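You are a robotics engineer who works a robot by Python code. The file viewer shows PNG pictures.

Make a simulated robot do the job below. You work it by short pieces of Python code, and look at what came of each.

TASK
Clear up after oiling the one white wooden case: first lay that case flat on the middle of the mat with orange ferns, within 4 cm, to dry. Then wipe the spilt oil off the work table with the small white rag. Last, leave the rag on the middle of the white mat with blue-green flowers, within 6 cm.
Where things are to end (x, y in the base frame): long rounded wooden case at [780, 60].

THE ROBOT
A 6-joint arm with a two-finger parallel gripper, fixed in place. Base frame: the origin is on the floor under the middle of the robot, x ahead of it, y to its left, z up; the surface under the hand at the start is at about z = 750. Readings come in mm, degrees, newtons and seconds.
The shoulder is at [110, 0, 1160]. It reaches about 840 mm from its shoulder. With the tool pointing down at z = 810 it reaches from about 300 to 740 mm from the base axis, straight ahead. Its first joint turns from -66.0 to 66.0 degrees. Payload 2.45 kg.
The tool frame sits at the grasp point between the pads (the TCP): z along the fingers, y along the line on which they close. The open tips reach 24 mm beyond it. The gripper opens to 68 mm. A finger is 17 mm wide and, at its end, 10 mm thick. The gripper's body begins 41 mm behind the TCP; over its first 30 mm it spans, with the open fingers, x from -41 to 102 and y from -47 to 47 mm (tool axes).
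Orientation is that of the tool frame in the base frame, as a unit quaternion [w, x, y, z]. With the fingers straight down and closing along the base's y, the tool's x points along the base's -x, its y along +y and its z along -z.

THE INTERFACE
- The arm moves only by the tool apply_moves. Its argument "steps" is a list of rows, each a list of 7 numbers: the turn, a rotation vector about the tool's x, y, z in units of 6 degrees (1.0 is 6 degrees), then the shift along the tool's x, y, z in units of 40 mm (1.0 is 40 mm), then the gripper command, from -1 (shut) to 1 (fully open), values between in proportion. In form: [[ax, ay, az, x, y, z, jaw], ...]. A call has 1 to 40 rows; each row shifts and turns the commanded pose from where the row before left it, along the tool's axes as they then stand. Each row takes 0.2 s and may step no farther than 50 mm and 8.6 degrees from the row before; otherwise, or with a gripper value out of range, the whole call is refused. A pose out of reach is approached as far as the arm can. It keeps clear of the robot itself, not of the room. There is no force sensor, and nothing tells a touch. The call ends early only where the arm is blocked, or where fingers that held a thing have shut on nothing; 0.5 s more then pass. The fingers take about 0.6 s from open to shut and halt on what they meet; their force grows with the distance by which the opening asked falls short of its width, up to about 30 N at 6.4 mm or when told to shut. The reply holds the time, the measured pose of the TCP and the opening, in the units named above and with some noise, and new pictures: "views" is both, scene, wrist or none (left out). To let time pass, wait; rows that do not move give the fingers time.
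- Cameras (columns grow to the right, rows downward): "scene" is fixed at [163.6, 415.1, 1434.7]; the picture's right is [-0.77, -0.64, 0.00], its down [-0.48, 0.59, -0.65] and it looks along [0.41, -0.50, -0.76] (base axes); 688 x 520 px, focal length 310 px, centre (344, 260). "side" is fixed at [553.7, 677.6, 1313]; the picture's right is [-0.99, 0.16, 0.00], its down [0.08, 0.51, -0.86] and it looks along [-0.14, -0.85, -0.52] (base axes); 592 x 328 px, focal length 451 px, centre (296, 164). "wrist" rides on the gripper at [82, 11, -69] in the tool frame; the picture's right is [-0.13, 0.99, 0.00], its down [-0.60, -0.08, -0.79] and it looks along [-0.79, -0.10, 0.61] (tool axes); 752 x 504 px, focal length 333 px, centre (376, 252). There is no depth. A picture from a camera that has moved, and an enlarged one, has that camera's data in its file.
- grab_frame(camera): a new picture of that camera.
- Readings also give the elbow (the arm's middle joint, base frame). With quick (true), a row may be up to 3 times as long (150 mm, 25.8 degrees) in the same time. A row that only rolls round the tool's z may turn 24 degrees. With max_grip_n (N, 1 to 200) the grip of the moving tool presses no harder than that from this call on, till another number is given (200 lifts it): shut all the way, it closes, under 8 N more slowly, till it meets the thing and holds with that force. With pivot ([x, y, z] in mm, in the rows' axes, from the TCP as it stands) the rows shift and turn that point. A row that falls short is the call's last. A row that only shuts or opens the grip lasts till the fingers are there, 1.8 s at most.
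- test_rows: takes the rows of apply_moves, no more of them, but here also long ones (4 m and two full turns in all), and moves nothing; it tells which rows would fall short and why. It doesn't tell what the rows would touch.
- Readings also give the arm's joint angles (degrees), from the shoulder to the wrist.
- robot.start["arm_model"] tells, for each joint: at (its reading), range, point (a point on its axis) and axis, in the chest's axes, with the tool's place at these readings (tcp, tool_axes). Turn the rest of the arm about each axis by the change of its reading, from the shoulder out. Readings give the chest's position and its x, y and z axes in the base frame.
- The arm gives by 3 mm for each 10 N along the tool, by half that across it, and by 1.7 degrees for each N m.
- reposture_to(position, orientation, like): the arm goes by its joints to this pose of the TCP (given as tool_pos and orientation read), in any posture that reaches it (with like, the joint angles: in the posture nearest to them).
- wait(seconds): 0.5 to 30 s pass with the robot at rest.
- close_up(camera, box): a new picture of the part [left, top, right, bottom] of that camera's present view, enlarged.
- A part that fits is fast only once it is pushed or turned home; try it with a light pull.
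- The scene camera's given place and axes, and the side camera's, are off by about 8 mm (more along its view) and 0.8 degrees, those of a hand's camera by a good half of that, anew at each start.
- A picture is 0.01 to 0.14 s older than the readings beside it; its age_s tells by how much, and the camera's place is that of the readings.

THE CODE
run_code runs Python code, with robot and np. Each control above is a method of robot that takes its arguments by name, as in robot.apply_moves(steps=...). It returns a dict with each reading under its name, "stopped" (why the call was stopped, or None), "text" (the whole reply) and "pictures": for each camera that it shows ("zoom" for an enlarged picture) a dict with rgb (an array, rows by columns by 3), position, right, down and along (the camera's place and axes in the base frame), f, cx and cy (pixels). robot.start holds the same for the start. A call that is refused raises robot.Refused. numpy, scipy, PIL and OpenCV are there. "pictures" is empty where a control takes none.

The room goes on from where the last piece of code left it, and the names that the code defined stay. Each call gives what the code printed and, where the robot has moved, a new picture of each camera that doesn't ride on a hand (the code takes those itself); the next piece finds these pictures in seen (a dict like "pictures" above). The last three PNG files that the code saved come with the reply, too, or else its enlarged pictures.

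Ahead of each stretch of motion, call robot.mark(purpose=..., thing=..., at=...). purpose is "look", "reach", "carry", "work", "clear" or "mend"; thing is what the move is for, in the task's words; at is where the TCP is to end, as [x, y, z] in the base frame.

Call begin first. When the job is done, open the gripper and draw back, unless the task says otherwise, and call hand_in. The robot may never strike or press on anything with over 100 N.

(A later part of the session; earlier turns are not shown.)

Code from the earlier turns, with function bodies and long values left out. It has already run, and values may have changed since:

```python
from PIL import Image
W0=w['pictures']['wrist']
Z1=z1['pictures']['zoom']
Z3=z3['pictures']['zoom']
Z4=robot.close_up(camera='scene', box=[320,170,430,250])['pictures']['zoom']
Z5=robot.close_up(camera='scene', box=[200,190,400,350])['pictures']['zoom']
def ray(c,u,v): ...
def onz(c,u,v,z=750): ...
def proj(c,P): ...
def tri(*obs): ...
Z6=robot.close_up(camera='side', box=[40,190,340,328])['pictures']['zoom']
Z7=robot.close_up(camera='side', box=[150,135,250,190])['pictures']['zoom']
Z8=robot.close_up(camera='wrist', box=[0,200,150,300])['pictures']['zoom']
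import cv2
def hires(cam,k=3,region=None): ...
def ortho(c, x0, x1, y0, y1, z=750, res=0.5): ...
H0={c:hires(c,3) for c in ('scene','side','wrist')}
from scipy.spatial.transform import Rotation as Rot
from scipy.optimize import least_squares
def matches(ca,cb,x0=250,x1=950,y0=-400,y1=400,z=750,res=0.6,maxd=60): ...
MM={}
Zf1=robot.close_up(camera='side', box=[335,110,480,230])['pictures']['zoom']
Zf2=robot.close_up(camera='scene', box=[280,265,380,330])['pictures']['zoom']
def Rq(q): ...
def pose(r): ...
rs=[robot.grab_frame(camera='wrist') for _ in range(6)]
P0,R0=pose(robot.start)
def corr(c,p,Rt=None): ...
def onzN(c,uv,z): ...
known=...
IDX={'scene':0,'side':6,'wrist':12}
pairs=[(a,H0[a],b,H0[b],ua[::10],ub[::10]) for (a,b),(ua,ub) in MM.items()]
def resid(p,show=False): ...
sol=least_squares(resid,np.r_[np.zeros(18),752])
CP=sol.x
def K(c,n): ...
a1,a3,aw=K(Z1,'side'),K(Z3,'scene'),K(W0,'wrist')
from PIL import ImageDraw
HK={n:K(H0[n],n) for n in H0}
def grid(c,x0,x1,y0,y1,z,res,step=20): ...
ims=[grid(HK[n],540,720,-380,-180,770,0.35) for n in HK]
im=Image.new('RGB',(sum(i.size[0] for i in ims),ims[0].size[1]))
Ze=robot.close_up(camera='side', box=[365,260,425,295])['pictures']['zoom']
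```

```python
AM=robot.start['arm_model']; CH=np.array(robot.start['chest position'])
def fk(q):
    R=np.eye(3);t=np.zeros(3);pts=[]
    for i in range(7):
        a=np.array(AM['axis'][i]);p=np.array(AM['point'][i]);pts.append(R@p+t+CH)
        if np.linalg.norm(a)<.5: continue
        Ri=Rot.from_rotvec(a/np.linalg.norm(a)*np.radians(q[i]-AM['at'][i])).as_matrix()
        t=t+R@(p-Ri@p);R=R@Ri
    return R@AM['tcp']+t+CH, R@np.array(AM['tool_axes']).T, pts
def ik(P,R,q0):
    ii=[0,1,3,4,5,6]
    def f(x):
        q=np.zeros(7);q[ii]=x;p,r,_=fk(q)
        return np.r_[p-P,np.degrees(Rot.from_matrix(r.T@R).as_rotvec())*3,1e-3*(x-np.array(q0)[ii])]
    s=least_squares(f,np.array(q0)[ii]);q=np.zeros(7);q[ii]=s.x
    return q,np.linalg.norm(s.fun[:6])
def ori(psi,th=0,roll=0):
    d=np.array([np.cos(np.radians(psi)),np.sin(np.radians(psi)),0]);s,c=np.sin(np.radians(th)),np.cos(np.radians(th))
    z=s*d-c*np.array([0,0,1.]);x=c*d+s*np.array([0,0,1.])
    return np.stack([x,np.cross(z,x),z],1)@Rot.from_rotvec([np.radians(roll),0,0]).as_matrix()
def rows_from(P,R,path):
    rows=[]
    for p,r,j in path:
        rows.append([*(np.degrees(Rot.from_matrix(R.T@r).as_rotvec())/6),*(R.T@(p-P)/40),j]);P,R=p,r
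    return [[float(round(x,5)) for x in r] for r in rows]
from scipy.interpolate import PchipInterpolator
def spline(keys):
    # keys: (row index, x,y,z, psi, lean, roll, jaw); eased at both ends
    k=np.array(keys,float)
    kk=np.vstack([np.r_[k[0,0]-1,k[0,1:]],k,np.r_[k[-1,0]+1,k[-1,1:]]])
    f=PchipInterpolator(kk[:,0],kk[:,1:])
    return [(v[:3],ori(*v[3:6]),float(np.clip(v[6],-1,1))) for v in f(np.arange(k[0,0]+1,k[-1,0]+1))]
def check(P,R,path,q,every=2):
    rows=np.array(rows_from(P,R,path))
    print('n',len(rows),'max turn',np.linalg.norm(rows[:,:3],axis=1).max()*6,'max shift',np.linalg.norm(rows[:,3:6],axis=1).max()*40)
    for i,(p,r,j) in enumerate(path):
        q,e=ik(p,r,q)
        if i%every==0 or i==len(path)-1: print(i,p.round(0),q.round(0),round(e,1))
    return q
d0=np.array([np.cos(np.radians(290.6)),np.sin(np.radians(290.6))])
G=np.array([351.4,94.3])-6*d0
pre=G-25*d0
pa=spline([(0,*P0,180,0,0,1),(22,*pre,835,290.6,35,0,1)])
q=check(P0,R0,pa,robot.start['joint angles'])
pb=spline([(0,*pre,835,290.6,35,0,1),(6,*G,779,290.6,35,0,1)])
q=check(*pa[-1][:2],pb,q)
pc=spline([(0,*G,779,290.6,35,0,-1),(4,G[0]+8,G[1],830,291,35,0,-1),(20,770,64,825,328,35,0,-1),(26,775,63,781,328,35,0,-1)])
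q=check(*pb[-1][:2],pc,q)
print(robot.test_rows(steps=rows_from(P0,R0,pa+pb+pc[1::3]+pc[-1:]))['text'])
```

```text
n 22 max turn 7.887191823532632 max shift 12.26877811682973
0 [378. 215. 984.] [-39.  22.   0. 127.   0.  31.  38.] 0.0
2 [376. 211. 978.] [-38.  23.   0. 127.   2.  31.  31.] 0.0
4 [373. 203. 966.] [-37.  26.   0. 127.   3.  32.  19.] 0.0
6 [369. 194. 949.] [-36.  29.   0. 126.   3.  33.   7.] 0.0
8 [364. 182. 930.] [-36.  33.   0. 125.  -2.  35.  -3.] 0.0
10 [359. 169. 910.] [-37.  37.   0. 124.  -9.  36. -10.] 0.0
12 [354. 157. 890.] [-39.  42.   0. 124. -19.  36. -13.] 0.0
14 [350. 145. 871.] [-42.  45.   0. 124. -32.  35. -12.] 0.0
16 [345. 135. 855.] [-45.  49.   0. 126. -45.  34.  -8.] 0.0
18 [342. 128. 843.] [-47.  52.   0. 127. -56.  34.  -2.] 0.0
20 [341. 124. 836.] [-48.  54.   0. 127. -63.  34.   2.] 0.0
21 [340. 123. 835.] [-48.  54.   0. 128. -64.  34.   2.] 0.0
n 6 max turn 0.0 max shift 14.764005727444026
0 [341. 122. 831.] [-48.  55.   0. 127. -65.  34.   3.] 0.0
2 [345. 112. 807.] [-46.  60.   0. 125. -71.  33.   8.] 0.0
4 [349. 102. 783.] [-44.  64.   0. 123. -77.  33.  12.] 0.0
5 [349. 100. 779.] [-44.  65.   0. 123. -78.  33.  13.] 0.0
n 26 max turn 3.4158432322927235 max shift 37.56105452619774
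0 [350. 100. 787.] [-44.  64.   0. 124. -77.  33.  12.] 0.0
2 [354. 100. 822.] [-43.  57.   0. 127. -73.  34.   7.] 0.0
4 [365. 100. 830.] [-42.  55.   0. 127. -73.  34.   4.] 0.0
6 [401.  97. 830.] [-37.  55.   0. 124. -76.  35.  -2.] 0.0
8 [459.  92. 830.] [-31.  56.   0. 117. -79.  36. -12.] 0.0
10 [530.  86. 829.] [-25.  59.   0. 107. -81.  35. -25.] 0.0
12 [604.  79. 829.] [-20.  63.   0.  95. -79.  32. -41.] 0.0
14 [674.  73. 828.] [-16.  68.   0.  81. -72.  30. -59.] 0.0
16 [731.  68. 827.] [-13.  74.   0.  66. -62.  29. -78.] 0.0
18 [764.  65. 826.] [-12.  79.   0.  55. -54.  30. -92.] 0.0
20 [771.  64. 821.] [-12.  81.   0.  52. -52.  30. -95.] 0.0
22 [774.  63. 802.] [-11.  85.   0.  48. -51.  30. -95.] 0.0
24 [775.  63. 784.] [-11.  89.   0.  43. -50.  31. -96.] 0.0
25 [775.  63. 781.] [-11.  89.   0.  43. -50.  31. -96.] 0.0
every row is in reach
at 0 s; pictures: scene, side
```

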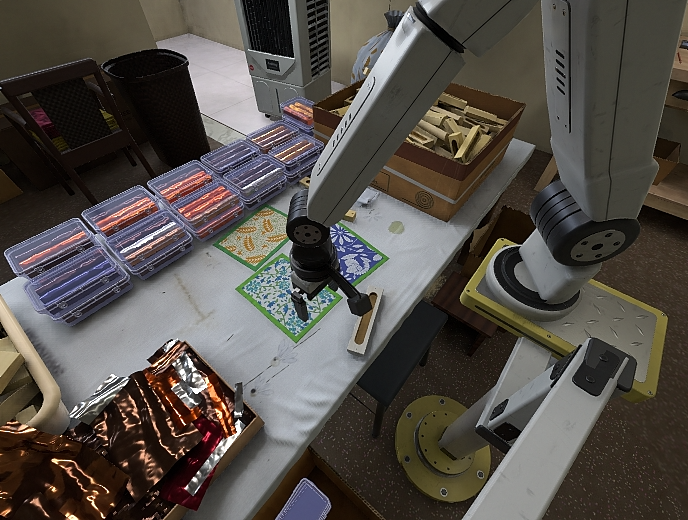

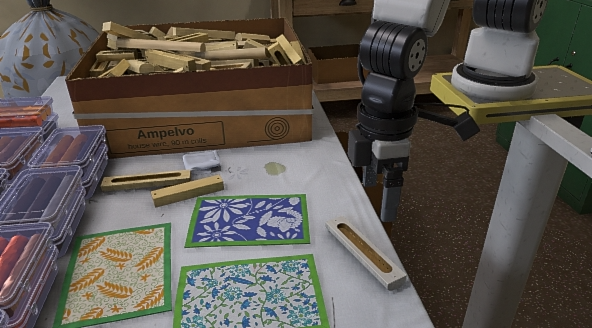

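```python
CUR=[P0,R0]; LOG=[]
def go(path,views='wrist',**kw):
    global last
    rows=rows_from(CUR[0],CUR[1],path)
    r=robot.apply_moves(steps=rows,views=views,**kw); last=r
    CUR[0],CUR[1]=path[-1][0],path[-1][1]
    p,R=pose(r)
    print(r['text']); print('stopped',r['stopped'],'err',p-CUR[0],np.degrees(Rot.from_matrix(R@CUR[1].T).as_rotvec()))
    LOG.append(r)
    return r
robot.mark(purpose='reach',thing='white wooden case',at=[float(G[0]),float(G[1]),779.])
r1=go(pa)
H1={c:hires(c,3) for c in ('scene','side','wrist')}
Image.fromarray(H1['wrist']['rgb']).resize((1504,1008),Image.LANCZOS).save('w1.png')
```

```text
time: 4.9
tool_pos: [340.5, 123.6, 834.8]
orientation: [0.172, 0.783, -0.543, 0.249]
finger_gap: 67.9
joint angles: [-48.3, 54.0, 0.0, 127.4, -64.1, 34.6, 2.2]
elbow: [291.6, 203.3, 1323.3]
joints allow a turn about the tool's z of: [170.0, -170.0]
chest position: [109.6, 0.2, 1160.5]
chest axes: [[1.0, 0.0, 0.0], [0.0, 1.0, 0.0], [0.0, 0.0, 1.0]]
stopped None err [ 0.01  0.28 -0.2 ] [-0.2  -0.14 -0.06]
at 5 s; pictures: scene, side, w1.png
```

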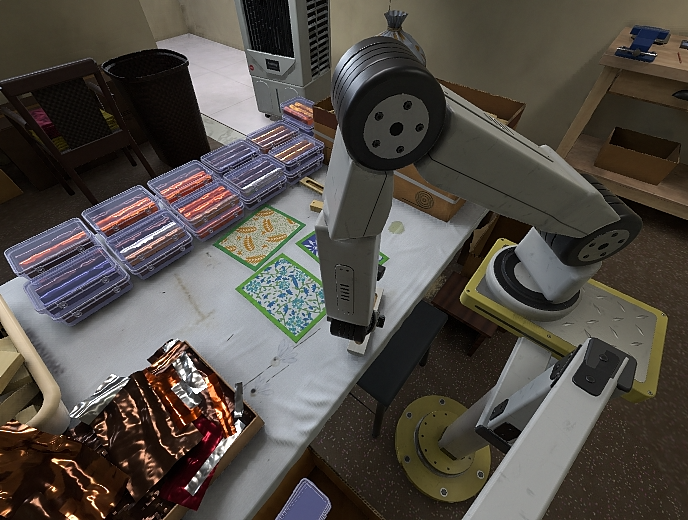

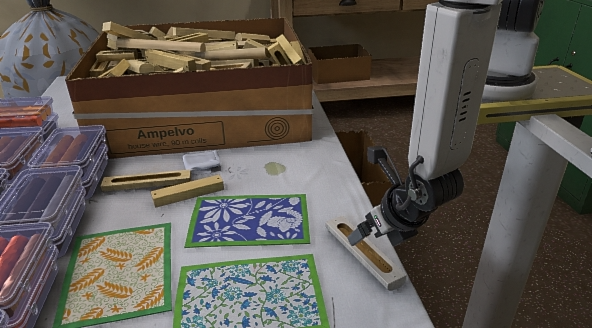

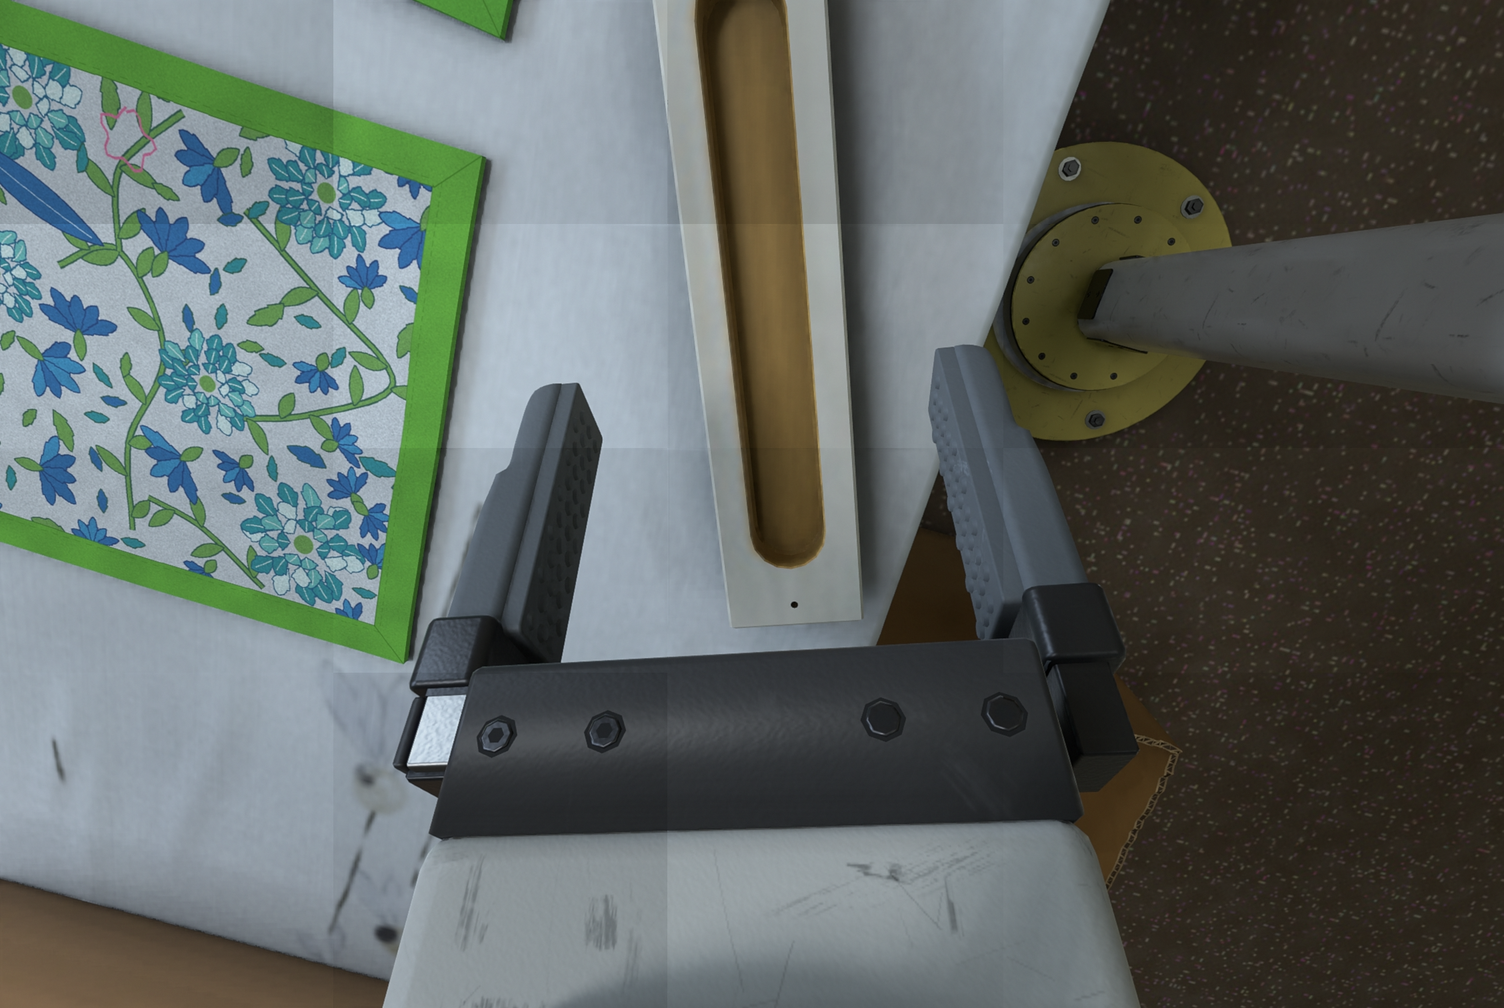

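```python
for n,c in (('wrist',H0['wrist']),('side',H0['side']),('scene',H1['scene'])):
    ua,ub=matches(H1['wrist'],c,400,700,0,300,752,0.4); print(n,len(ua))
    pairs.append(('wrist',H1['wrist'],n,c,ua[::5],ub[::5]))
sol=least_squares(resid,CP); CP=sol.x
print(CP[:18].reshape(3,6),CP[18]); resid(CP,True)
print(np.sqrt(np.diag(np.linalg.inv(sol.jac.T@sol.jac))))
a1,a3,aw=K(Z1,'side'),K(Z3,'scene'),K(H1['wrist'],'wrist')
print('hole near',tri((a1,371,243.5),(a3,298.5,411),(aw,794.5*1.5,605*1.5)))
print('hole far',tri((a1,194,74.5),(a3,399,97.5)))
cs=[tri((a1,164,78),(a3,364,78)),tri((a1,215,62),(a3,440,97)),tri((a1,349,265),(a3,251,411),(aw,731*1.5,628*1.5)),tri((a1,405,239),(a3,340,437),(aw,862*1.5,620*1.5))]
for c in cs: print(c)
cs=np.array([c[0] for c in cs]); print(cs.mean(0)); u=cs[:2].mean(0)-cs[2:].mean(0); print(np.degrees(np.arctan2(u[1],u[0])))
z6=K(Z6,'side'); z5=K(Z5,'scene')
fm=[onz(z6,517/2,240/2,CP[18]),onz(z6,520/2,586/2,CP[18]),onz(z5,231,45,CP[18]),onz(z5,60,178,CP[18])]
print(fm,np.mean(fm,0))
```

```text
wrist 704
side 442
scene 346
[[ -0.07   3.41   5.28  -0.88   0.63   0.75]
 [ -5.4    0.19  11.06  -0.13  -0.06   0.81]
 [ -1.77  -0.23 -11.24   0.49   0.08   0.14]] 754.4335355957481
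scene side 0.3196819795634778
scene wrist 0.28742102134770375
side wrist 0.3022304688646264
wrist wrist 0.26069637489519265
wrist side 0.29389800583901743
wrist scene 0.28124129776057144
wrist [-0.41 -0.1 ]
wrist [0.19 0.67]
wrist [-1.42 -0.47]
wrist [-1.38  0.73]
side [-0.73  0.56]
side [-0.29 -0.45]
side [ 0.24 -1.87]
scene [-0.02  0.4 ]
scene [-0.98 -0.4 ]
[1.28 1.3  1.85 0.09 0.11 0.16 1.93 1.27 2.29 0.09 0.16 0.1  0.39 0.43
 0.6  0.06 0.13 0.12 0.82]
hole near (array([320.6, 174.5, 774.1]), [0.7, 0.2, 0.8])
hole far (array([378.8,  16.3, 774.8]), [0.2, 0.2])
(array([398.5,  18.2, 776.1]), [0.4, 0.4])
(array([362.7,   4.3, 774.3]), [0.8, 0.8])
(array([336.7, 186.9, 773.6]), [0.2, 0.3, 0.4])
(array([300.5, 173.4, 773.3]), [0.4, 0.8, 0.9])
[349.6   95.7  774.33]
-69.84276751772056
[array([690.85, -59.25, 754.43]), array([674.81, 162.58, 754.43]), array([864.54, -46.89, 754.43]), array([848.26, 173.97, 754.43])] [769.62  57.6  754.43]
at 5 s; pictures: none, as the robot has not moved
```

```python
G=np.array([349.7,95.6])-6*d0
pb=spline([(0,*pre,835,290.6,35,0,1),(6,*G,779.5,290.3,35,0,1)])
pb+= [(pb[-1][0],pb[-1][1],1),(pb[-1][0],pb[-1][1],-1)]
r2=go(pb,max_grip_n=25)
Image.fromarray(r2['pictures']['wrist']['rgb']).save('w2.png')
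z=robot.close_up(camera='side', box=[300,195,460,305])['pictures']['zoom'];Image.fromarray(z['rgb']).resize((1184,656),Image.LANCZOS).save('s2.png')
```

```text
time: 7.8
tool_pos: [348.9, 101.2, 779.4]
orientation: [0.172, 0.783, -0.543, 0.25]
finger_gap: 39.5
joint angles: [-44.3, 65.1, 0.0, 122.5, -77.0, 32.8, 13.0]
elbow: [325.6, 208.2, 1266.6]
joints allow a turn about the tool's z of: [160.0, -180.0]
chest position: [109.6, 0.2, 1160.5]
chest axes: [[1.0, 0.0, 0.0], [0.0, 1.0, 0.0], [0.0, 0.0, 1.0]]
stopped None err [ 1.31 -0.02 -0.1 ] [-0.27 -0.23  0.26]
at 8 s; pictures: scene, side, w2.png, s2.png
```

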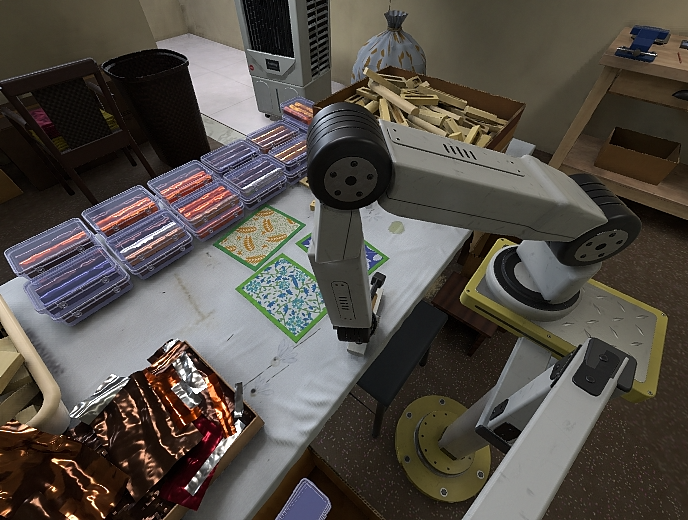

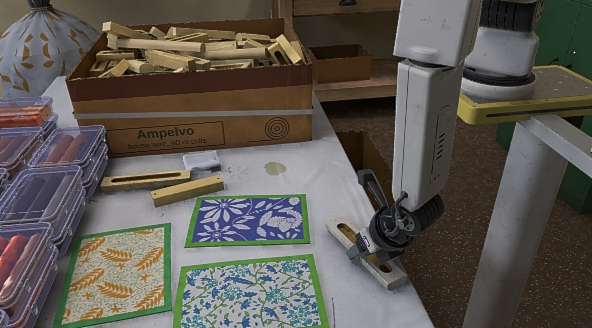

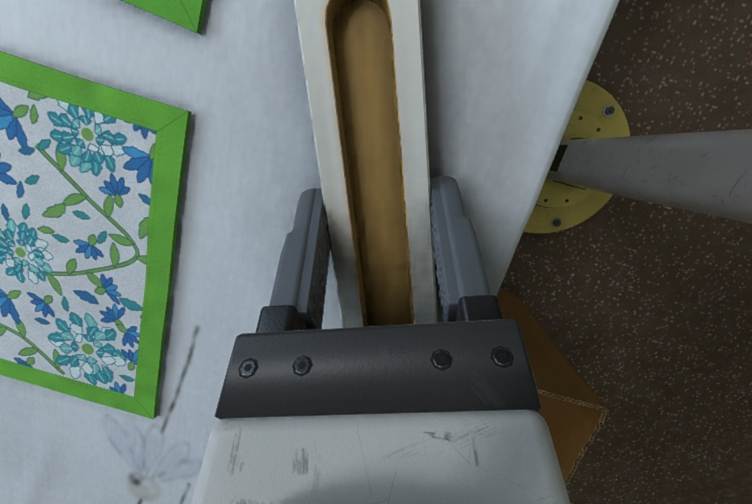

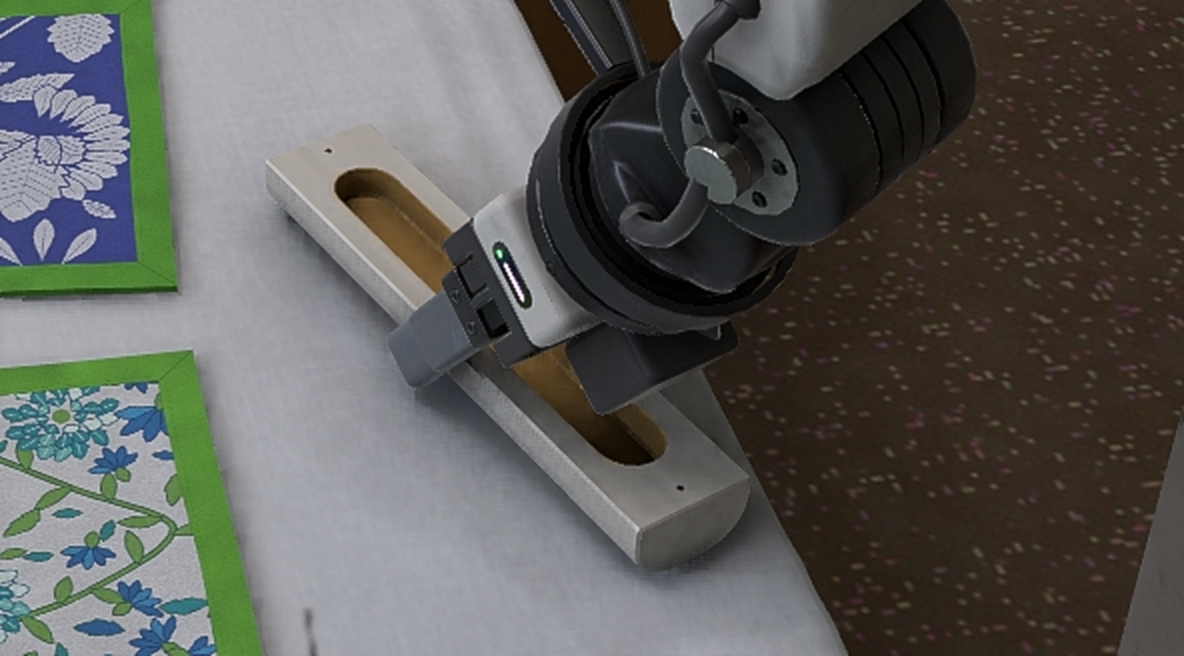

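```python
d1=np.array([np.cos(np.radians(326)),np.sin(np.radians(326))])
T=np.array([775,59.])-6*d1
robot.mark(purpose='carry',thing='white wooden case',at=[float(T[0]),float(T[1]),783.])
pc=spline([(0,*G,779.5,290.3,35,0,-1),(3,G[0]+6,G[1],815,290.8,35,0,-1),(11,570,82,840,309,35,0,-1),(19,T[0]-6,T[1],815,325.5,35,0,-1),(22,*T,798,326,35,0,-1)])
check(*CUR,pc,r2['joint angles'],every=4)
r3=go(pc)
H3={c:hires(c,3) for c in ('scene','side','wrist')}
Image.fromarray(r3['pictures']['wrist']['rgb']).save('w3.png')
Zs3=robot.close_up(camera='side', box=[20,190,260,328])['pictures']['zoom'];Image.fromarray(Zs3['rgb']).resize((1184,656),Image.LANCZOS).save('s3.png')
Zc3=robot.close_up(camera='scene', box=[200,185,320,280])['pictures']['zoom'];Image.fromarray(Zc3['rgb']).save('c3.png')
```

```text
n 22 max turn 2.926137520349992 max shift 34.99452719040507
0 [348. 101. 787.] [-44.  63.   0. 124. -76.  33.  12.] 0.0
4 [382.  99. 825.] [-40.  56.   0. 125. -75.  35.   2.] 0.0
8 [509.  88. 838.] [-27.  56.   0. 111. -79.  35. -22.] 0.0
12 [628.  76. 838.] [-18.  63.   0.  91. -75.  32. -48.] 0.0
16 [740.  65. 824.] [-13.  76.   0.  62. -59.  30. -81.] 0.0
20 [769.  62. 801.] [-12.  85.   0.  48. -52.  31. -93.] 0.0
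21 [770.  62. 798.] [-12.  86.   0.  47. -52.  32. -93.] 0.0
time: 12.6
tool_pos: [770.6, 62.7, 797.8]
orientation: [0.091, 0.912, -0.278, 0.289]
finger_gap: 39.5
joint angles: [-11.9, 85.5, 0.0, 47.5, -52.3, 31.8, -92.4]
elbow: [421.5, 65.2, 1160.5]
joints allow a turn about the tool's z of: [260.0, -80.0]
chest position: [109.6, 0.2, 1160.5]
chest axes: [[1.0, 0.0, 0.0], [0.0, 1.0, 0.0], [0.0, 0.0, 1.0]]
stopped None err [ 0.57  0.34 -0.2 ] [-0.4  -0.04 -0.  ]
at 13 s; pictures: scene, side, w3.png, s3.png, c3.png
```

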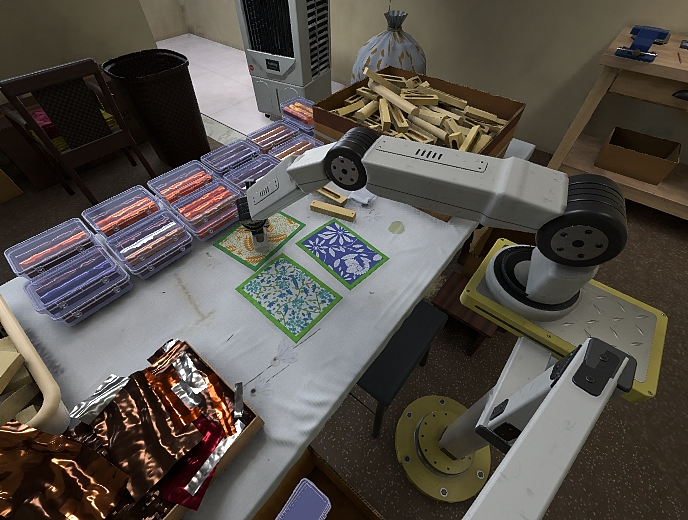

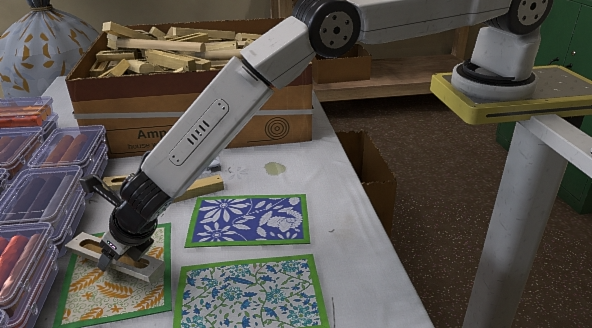

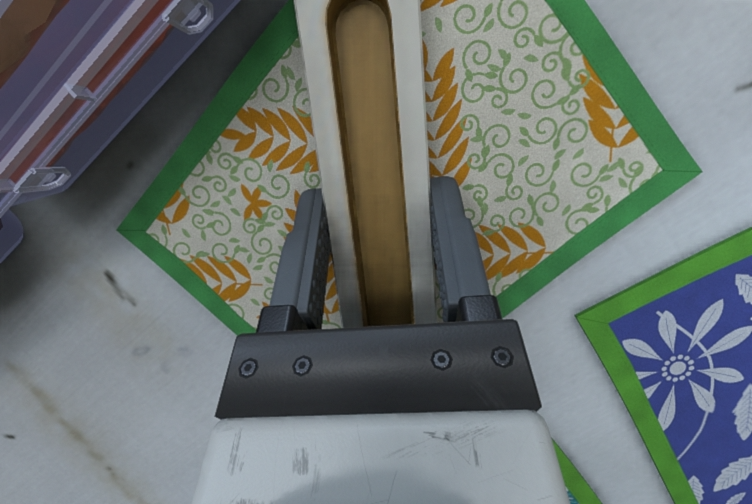

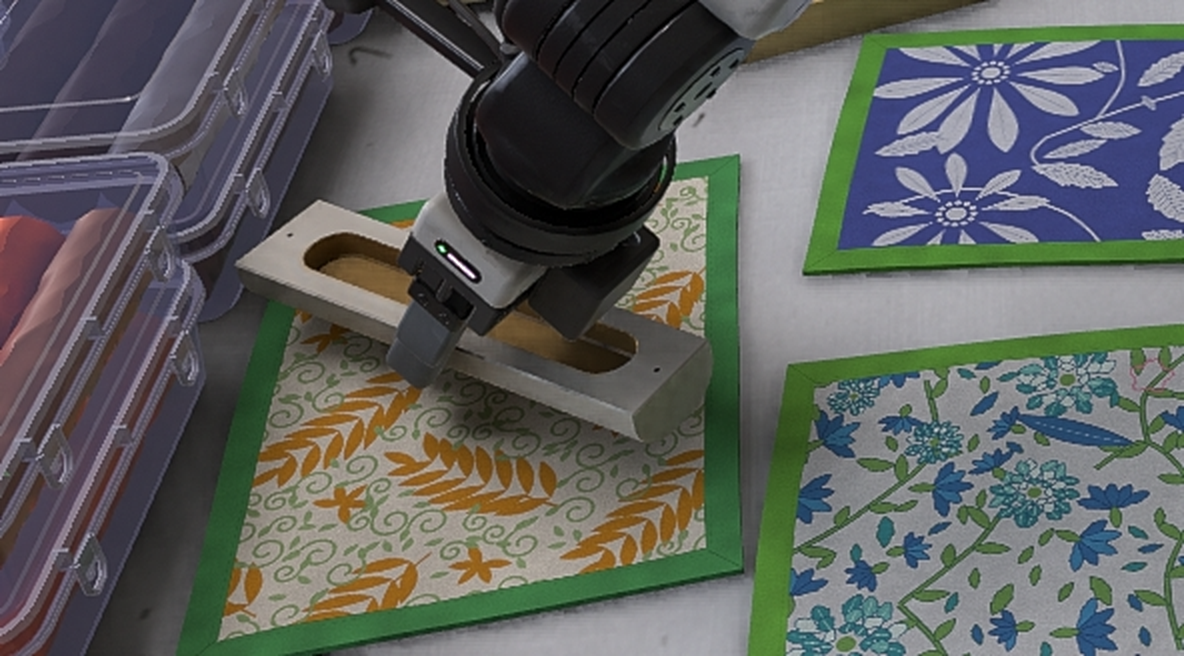

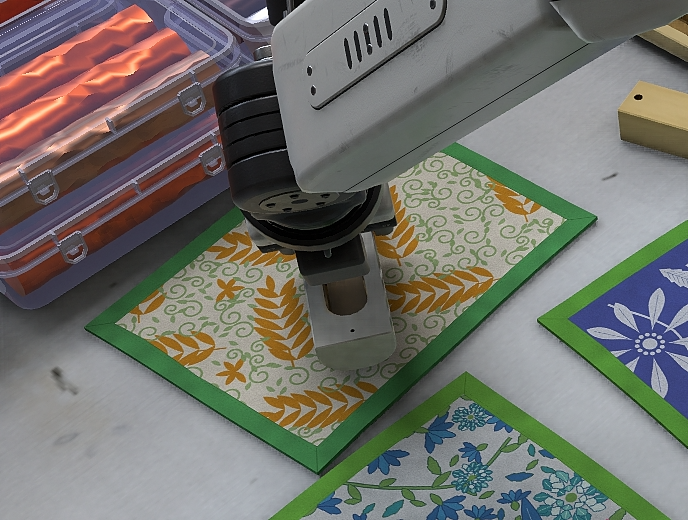

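```python
for n,c in (('wrist',H0['wrist']),('side',H0['side']),('scene',H1['scene'])):
    ua,ub=matches(H3['wrist'],c,560,900,-100,200,752,0.4); print(n,len(ua))
    pairs.append(('wrist',H3['wrist'],n,c,ua[::4],ub[::4]))
sol=least_squares(resid,CP); CP=sol.x
print(CP[:18].reshape(3,6),CP[18]); resid(CP,True)
z6=K(Z6,'side'); z5=K(Z5,'scene')
fm=[onz(z6,517/2,240/2,CP[18]),onz(z6,520/2,586/2,CP[18]),onz(z5,231,45,CP[18]),onz(z5,60,178,CP[18])]
print(fm,np.mean(fm,0))
wm=[onz(z5,*p,CP[18]) for p in ((287,204),(133,322),(331,497),(483,349))];print(wm,np.mean(wm,0))
print('near hole',tri((K(Zs3,'side'),656.5/2,369.5/2),(K(Zc3,'scene'),352.5,330)))
Zr=robot.close_up(camera='scene', box=[325,170,415,240])['pictures']['zoom'];Image.fromarray(Zr['rgb']).resize((1376,1040),Image.LANCZOS).save('r1.png')
Zb=robot.close_up(camera='side', box=[50,0,340,170])['pictures']['zoom']
Image.fromarray(H0['side']['rgb'][0:560,150:1050]).save('r2.png')
Image.fromarray(H0['scene']['rgb'][150:750,850:1650]).save('r3.png')
```

```text
wrist 94
side 315
scene 183
[[  2.23   1.41  -2.33  -1.     0.37   0.64]
 [ -6.35  -0.99   0.89  -0.24  -0.16   0.65]
 [ -2.23  -0.08 -12.91   0.46   0.43   0.13]] 751.2757183413122
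scene side 0.3380124601499453
scene wrist 0.32944222647248655
side wrist 0.33099842607882424
wrist wrist 0.278205420913145
wrist side 0.3039957073586226
wrist scene 0.3420707257668327
wrist wrist 0.3129812691908713
wrist side 0.2831267690902352
wrist scene 0.29605978724306214
wrist [-0.39 -0.03]
wrist [0.08 0.62]
wrist [-2.25 -0.21]
wrist [-2.27  0.82]
side [-0.31  0.3 ]
side [-0.12 -0.65]
side [-0.1  -2.74]
scene [0.24 0.3 ]
scene [-0.5  -0.43]
[array([696.45, -60.08, 751.28]), array([679.63, 164.38, 751.28]), array([872.41, -46.82, 751.28]), array([855.59, 176.73, 751.28])] [776.02  58.55 751.28]
[array([670.42,  68.82, 751.28]), array([676.54, 236.39, 751.28]), array([443.97, 244.17, 751.28]), array([437.38,  78.1 , 751.28])] [557.08 156.87 751.28]
near hole (array([706.5, 106.3, 790.9]), [0.0, 0.0])
at 13 s; pictures: r1.png, r2.png, r3.png
```

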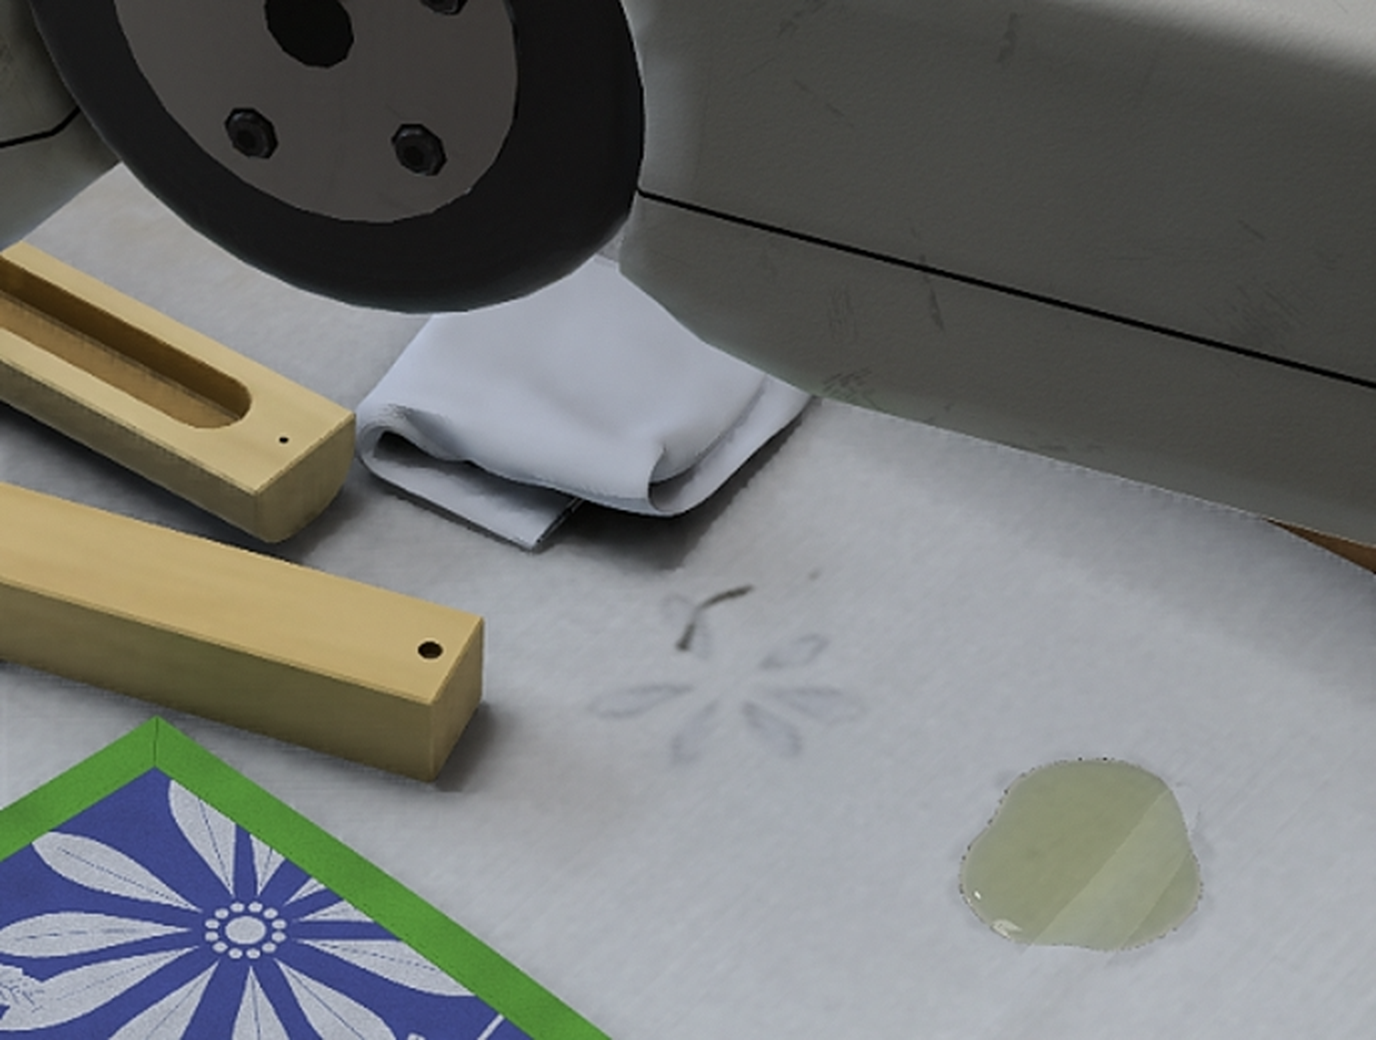

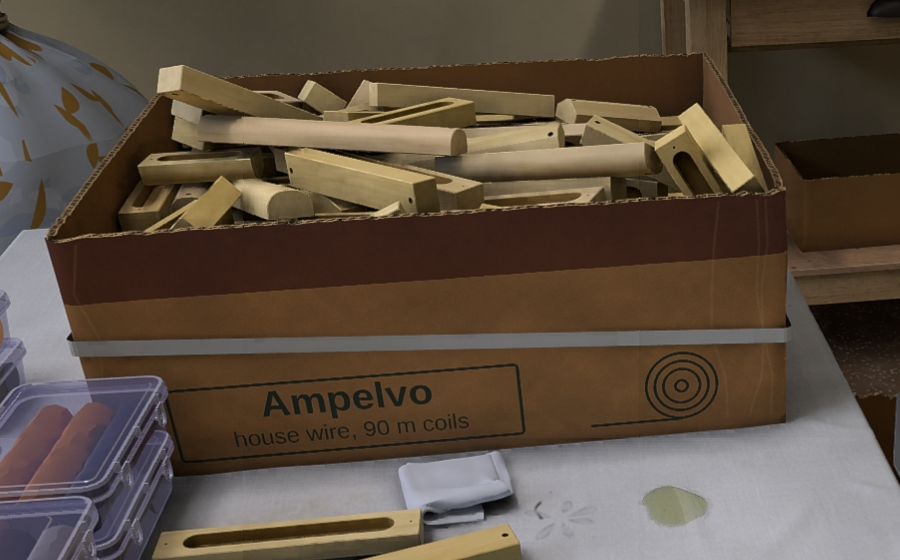

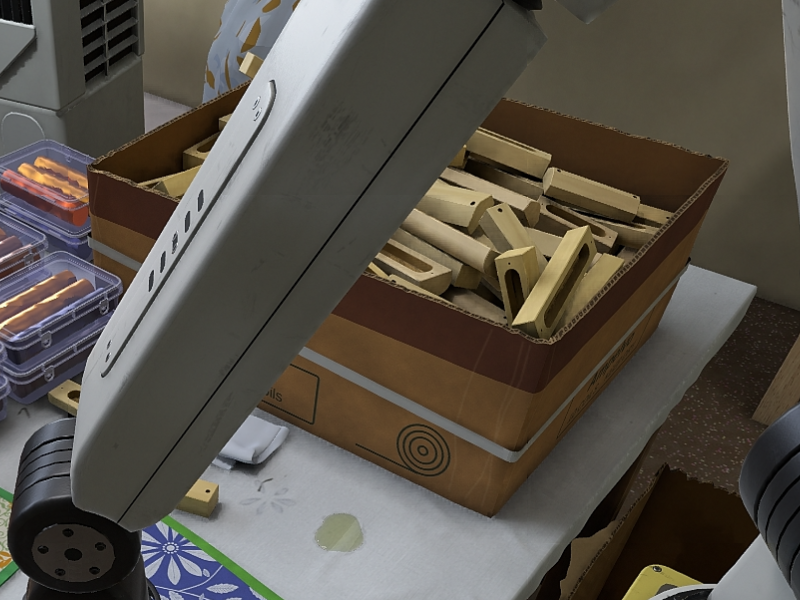

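```python
s7=K(Z7,'side');cr=K(Zr,'scene');w8=K(Z8,'wrist');c4=K(Z4,'scene');hs=K(H0['side'],'side');hc=K(H0['scene'],'scene')
print('block hole',tri((s7,809/2,516/2),(cr,430/2,650/2),(w8,589,247)))
print('block corner',tri((s7,822/2,473/2),(cr,483/2,618/2),(w8,534,244)))
print('block bottom corner',tri((s7,878/2,652/2),(cr,433/2,782/2),(w8,642,155)))
print('case2 hole',tri((s7,437/2,461/2),(cr,284/2,440/2),(w8,649,386)))
print('case2 corner',tri((s7,476/2,412/2),(cr,354/2,412/2),(w8,585,376)))
print('rag low corner',tri((s7,724/2,456/2),(cr,532/2,548/2),(w8,483,240)))
print('rag near corner',tri((s7,838/2,352/2),(cr,668/2,516/2),(w8,320,214)))
print('rag flap tip',tri((s7,786/2,298/2),(cr,665/2,445/2),(w8,325,265)))
print('rag far near corner',tri((s7,785/2,185/2),(c4,371,151),(w8,138,255)))
print('rag top layer far corner',tri((s7,750/2,198/2),(c4,356,150),(w8,175,270)))
print('rag far far corner',tri((s7,395/2,248/2),(w8,405,405)))
print('rag loop top',tri((s7,500/2,422/2),(cr,385/2,430/2),(w8,568,352)))
print('mark',tri((s7,950/2,384/2),(cr,749/2,590/2),(w8,288,142)))
print('carton top near',tri((hs,150+785,190),(hc,850+551,150+343)))
print('carton top far',tri((hs,150+48,240),(hc,850+88,150+167)))
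print('carton bottom near',tri((hs,150+786,422),(hc,850+492,150+517)))
print('carton bottom',onz(hs,150+180,476,749))
HK={n:K(H0[n],n) for n in H0}; HK['scene']=K(H3['scene'],'scene')
ims=[grid(HK[n],540,720,-380,-180,768,0.35) for n in HK]
im=Image.new('RGB',(sum(i.size[0] for i in ims),ims[0].size[1]))
for i,a in enumerate(ims): im.paste(a,(i*a.size[0],0))
im.save('g2.png')
grid(HK['scene'],300,720,-380,0,749,0.45).save('g1.png')
```

```text
block hole (array([ 599.3, -172. ,  772.6]), [0.1, 0.0, 0.1])
block corner (array([ 596.8, -187.1,  772.2]), [0.2, 0.3, 0.4])
block bottom corner (array([ 589.2, -160.3,  748.8]), [0.1, 0.3, 0.3])
case2 hole (array([ 669.1, -209. ,  769.4]), [0.2, 0.1, 0.2])
case2 corner (array([ 662.7, -226.3,  768.9]), [0.3, 0.6, 0.7])
rag low corner (array([ 617.3, -232.8,  749.6]), [0.2, 0.3, 0.5])
rag near corner (array([ 593.4, -254.7,  757.8]), [0.3, 2.1, 2.3])
rag flap tip (array([ 603.2, -261.6,  767.1]), [0.5, 0.9, 1.3])
rag far near corner (array([ 603.6, -328.3,  756.2]), [0.3, 0.6, 0.6])
rag top layer far corner (array([ 610.9, -323.8,  756.4]), [0.2, 0.5, 0.6])
rag far far corner (array([ 683.3, -312.3,  758.3]), [0.3, 0.3])
rag loop top (array([ 659.1, -232.9,  761.7]), [0.6, 0.3, 0.8])
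mark (array([ 572.1, -253.4,  748.5]), [0.3, 0.1, 0.2])
carton top near (array([ 357.1, -349.8,  958.4]), [0.4, 0.4])
carton top far (array([ 914.6, -352.4,  955.6]), [0.2, 0.2])
carton bottom near (array([ 355.1, -348.1,  749.4]), [0.4, 0.4])
carton bottom [ 864.43 -347.68  749.  ]
at 13 s; pictures: g2.png, g1.png
```

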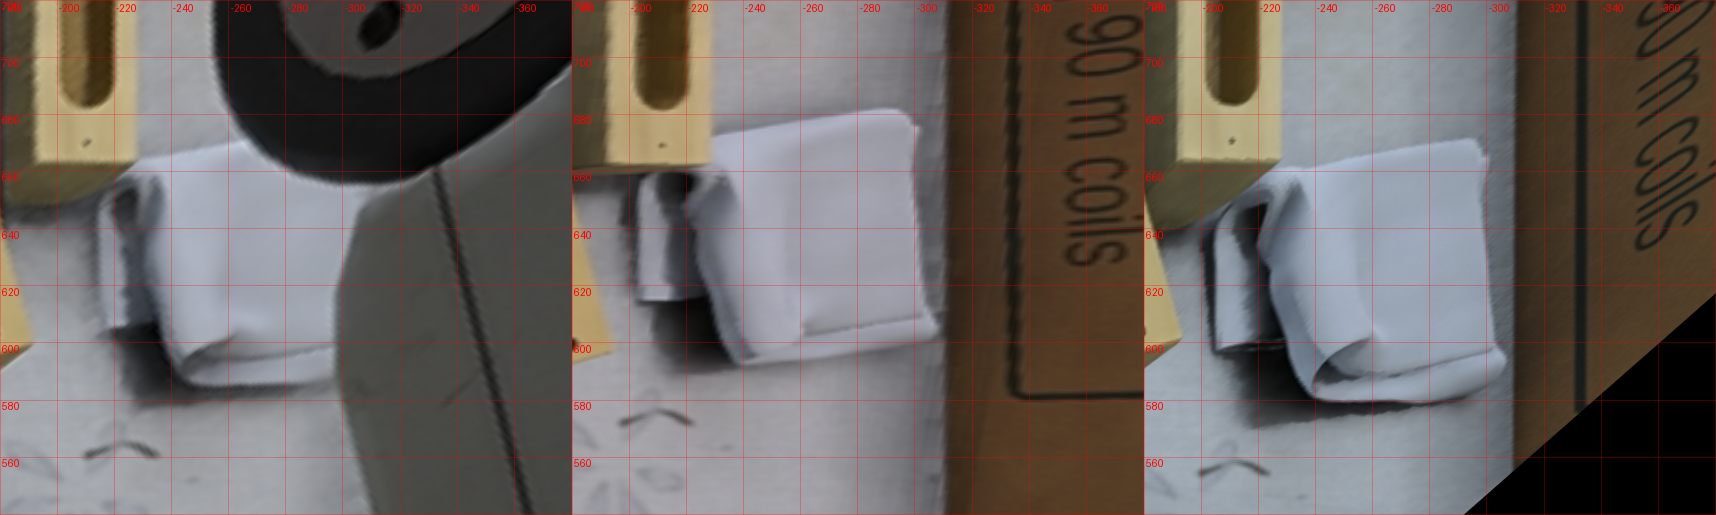

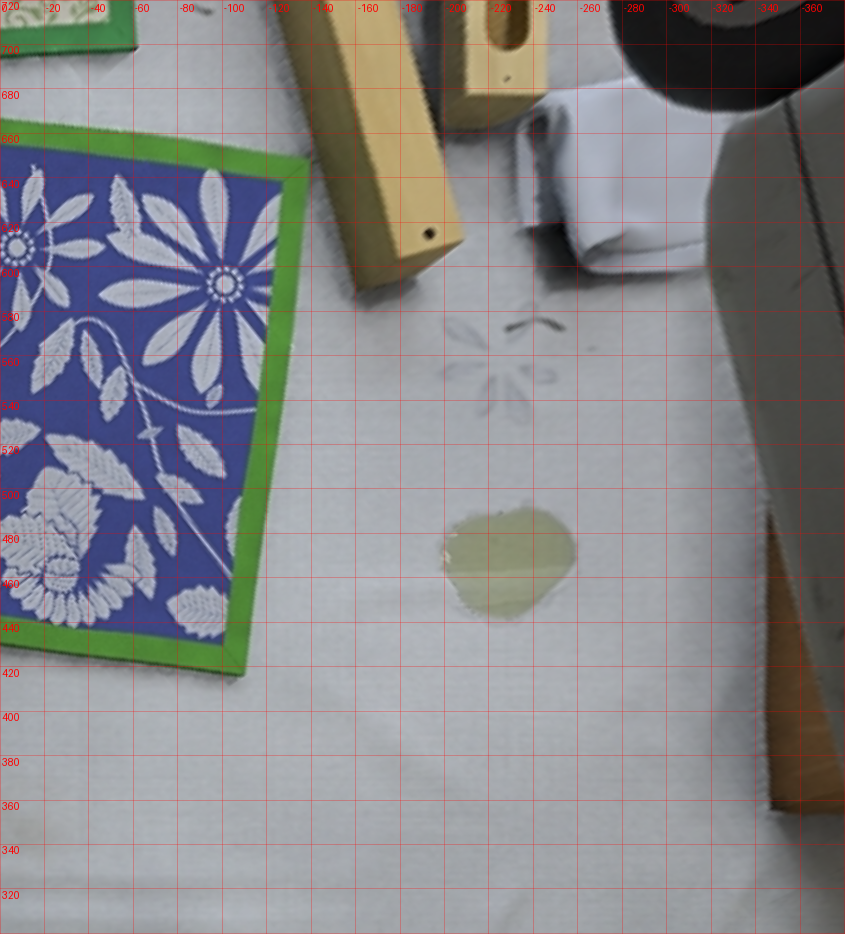

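```python
T2=T+[0.5,-0.5]
pd=spline([(0,*T,798,326,35,0,-1),(4,*T2,781.8,326,35,0,-1)])
r4=go(pd,views='none')
J=54/34-1
U=T2-14*d1
robot.mark(purpose='clear',thing='white wooden case',at=[float(U[0]),float(U[1]),825.])
pe=[(CUR[0],CUR[1],J)]+spline([(0,*T2,781.8,326,35,0,J),(4,*U,825,326,35,0,J)])
r5=go(pe)
Image.fromarray(r5['pictures']['wrist']['rgb']).save('w5.png')
def trap(n,a=3,b=4):
    v=np.minimum(1,np.minimum((np.arange(n)+.7)/a,(n-np.arange(n)-.3)/b));return np.cumsum(v)/v.sum()
RG=np.array([639.,-281.])   # where the fingertips meet the rag
Rr=ori(99,-12)
GR=np.r_[RG,752.]-Rr@[0,0,24]
PRE=GR-Rr@[0,0,55]
n=32
pos=spline([(0,*U,825,0,0,0,J),(6,735,40,862,0,0,0,J),(22,645,-190,868,0,0,0,J),(n,*PRE,0,0,0,J)])
pf=[(p[0],ori(326-227*s,35-47*s),J) for p,s in zip(pos,trap(n))]
print(GR,PRE)
q=check(*CUR,pf,r5['joint angles'])
q,_=ik(GR,Rr,q);print(q,fk(q)[2])
print(robot.test_rows(steps=rows_from(*CUR,pf+[(GR,Rr,J)]))['text'])
```

```text
time: 13.7
tool_pos: [771.0, 62.1, 781.9]
orientation: [0.091, 0.912, -0.278, 0.289]
finger_gap: 39.5
joint angles: [-11.8, 88.5, 0.0, 44.3, -52.0, 31.9, -92.8]
elbow: [419.8, 66.2, 1137.8]
joints allow a turn about the tool's z of: [260.0, -80.0]
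chest position: [109.6, 0.2, 1160.5]
chest axes: [[1.0, 0.0, 0.0], [0.0, 1.0, 0.0], [0.0, 0.0, 1.0]]
stopped None err [0.47 0.24 0.1 ] [-0.4  -0.04 -0.  ]
time: 15.4
tool_pos: [759.1, 70.7, 826.5]
orientation: [0.088, 0.912, -0.278, 0.288]
finger_gap: 54.3
joint angles: [-12.7, 79.0, 0.0, 55.8, -54.0, 31.1, -89.5]
elbow: [421.8, 67.3, 1193.4]
joints allow a turn about the tool's z of: [260.0, -80.0]
chest position: [109.6, 0.2, 1160.5]
chest axes: [[1.0, 0.0, 0.0], [0.0, 1.0, 0.0], [0.0, 0.0, 1.0]]
stopped None err [0.18 1.02 1.5 ] [-0.05 -0.04  0.09]
[ 638.22 -276.07  775.48] [ 636.43 -264.78  829.27]
n 32 max turn 8.02103040535317 max shift 18.775309825406342
0 [758.  68. 828.] [-13.  79.   0.  56. -53.  32. -89.] 0.0
2 [750.  60. 843.] [-13.  78.   0.  54. -45.  40. -87.] 0.0
4 [740.  47. 859.] [-12.  77.   0.  50. -37.  50. -81.] 0.0
6 [730.  32. 863.] [-10.  79.   0.  46. -31.  59. -74.] 0.0
8 [718.  10. 864.] [ -7.  79.   0.  44. -25.  64. -66.] 0.0
10 [705. -19. 865.] [ -3.  78.   0.  46. -19.  65. -57.] 0.0
12 [691. -52. 866.] [  1.  75.   0.  50. -15.  64. -48.] 0.0
14 [677. -87. 867.] [  6.  73.   0.  54. -10.  62. -39.] 0.0
16 [ 664. -121.  867.] [ 11.  71.   0.  59.  -6.  59. -30.] 0.0
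18 [ 654. -153.  868.] [ 15.  69.   0.  62.  -3.  55. -20.] 0.0
20 [ 647. -179.  868.] [18. 67.  0. 65. -1. 50. -9.] 0.0
22 [ 644. -200.  867.] [21. 66.  0. 67. -0. 46.  4.] 0.0
24 [ 641. -220.  860.] [22. 67.  0. 68. -2. 42. 19.] 0.0
26 [ 639. -239.  849.] [23. 68.  0. 68. -6. 38. 37.] 0.0
28 [ 637. -255.  838.] [ 24.  70.   0.  66. -12.  37.  57.] 0.0
30 [ 637. -264.  830.] [ 24.  72.   0.  64. -16.  38.  68.] 0.0
31 [ 636. -265.  829.] [ 24.  72.   0.  64. -16.  38.  70.] 0.0
[ 24.66  81.82   0.    54.53 -16.3   38.07  68.71] [array([ 109.6,    0.2, 1042.5]), array([ 109.6,    0.2, 1160.5]), array([ 195.15,  -39.06, 1174.01]), array([ 398.27, -132.34, 1177.16]), array([ 485.98, -172.63, 1117.47]), array([ 632.4 , -239.77,  948.61]), array([ 634.62, -253.34,  884.06])]
every row is in reach
at 15 s; pictures: scene, side, w5.png
```

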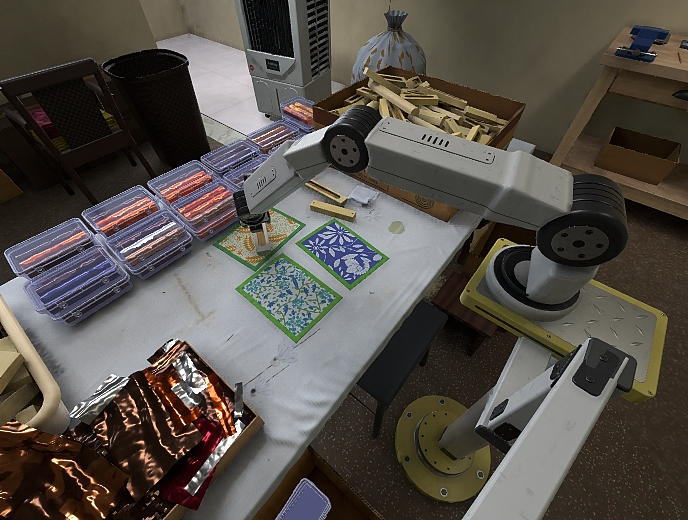

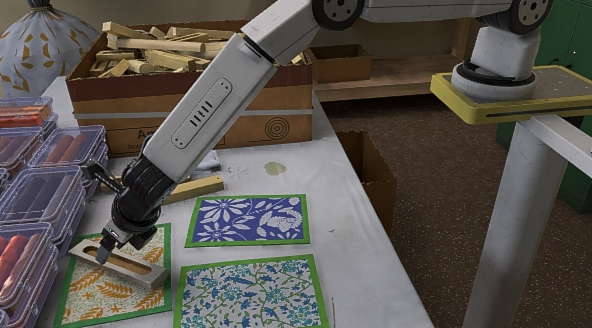

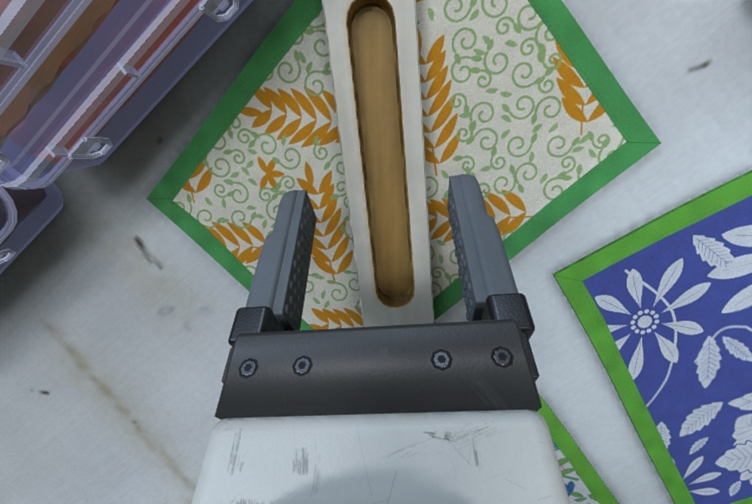

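```python
J2=44/34-1
ln=PchipInterpolator([0,.45,1],[35,5,-12])
pf=[(p[0],ori(326-227*s,float(ln(s))),J if i<12 else J2) for i,(p,s) in enumerate(zip(pos,trap(n)))]
q=check(*CUR,pf,r5['joint angles'],every=4)
robot.mark(purpose='reach',thing='small white rag',at=[float(v) for v in GR])
r6=go(pf)
H6={c:hires(c,3) for c in ('scene','side','wrist')}
Image.fromarray(H6['wrist']['rgb']).resize((1504,1008),Image.LANCZOS).save('w6.png')
grid(K(H6['wrist'],'wrist'),540,720,-380,-180,759,0.25).save('g6.png')
```

```text
n 32 max turn 8.319177534492217 max shift 18.77492468160658
0 [758.  68. 828.] [-13.  79.   0.  56. -52.  32. -90.] 0.0
4 [740.  47. 859.] [-11.  77.   0.  50. -32.  50. -86.] 0.0
8 [718.  10. 864.] [ -5.  77.   0.  47. -17.  59. -71.] 0.0
12 [691. -52. 866.] [  3.  71.   0.  57.  -7.  55. -53.] 0.0
16 [ 664. -121.  867.] [ 12.  67.   0.  67.  -1.  47. -34.] 0.0
20 [ 647. -179.  868.] [ 19.  64.   0.  73.   1.  39. -11.] 0.0
24 [ 641. -220.  860.] [22. 65.  0. 73. -5. 34. 22.] 0.0
28 [ 637. -255.  838.] [ 23.  70.   0.  67. -14.  36.  59.] 0.0
31 [ 636. -265.  829.] [ 24.  72.   0.  64. -16.  38.  70.] 0.0
time: 22.1
tool_pos: [637.6, -263.7, 830.3]
orientation: [0.081, 0.646, 0.756, -0.067]
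finger_gap: 43.3
joint angles: [23.7, 71.8, 0.0, 64.4, -16.3, 38.1, 69.6]
elbow: [395.0, -124.1, 1230.7]
joints allow a turn about the tool's z of: [100.0, -240.0]
chest position: [109.6, 0.2, 1160.5]
chest axes: [[1.0, 0.0, 0.0], [0.0, 1.0, 0.0], [0.0, 0.0, 1.0]]
stopped None err [1.17 1.08 1.03] [-0.04 -0.2  -0.01]
at 22 s; pictures: scene, side, w6.png, g6.png
```

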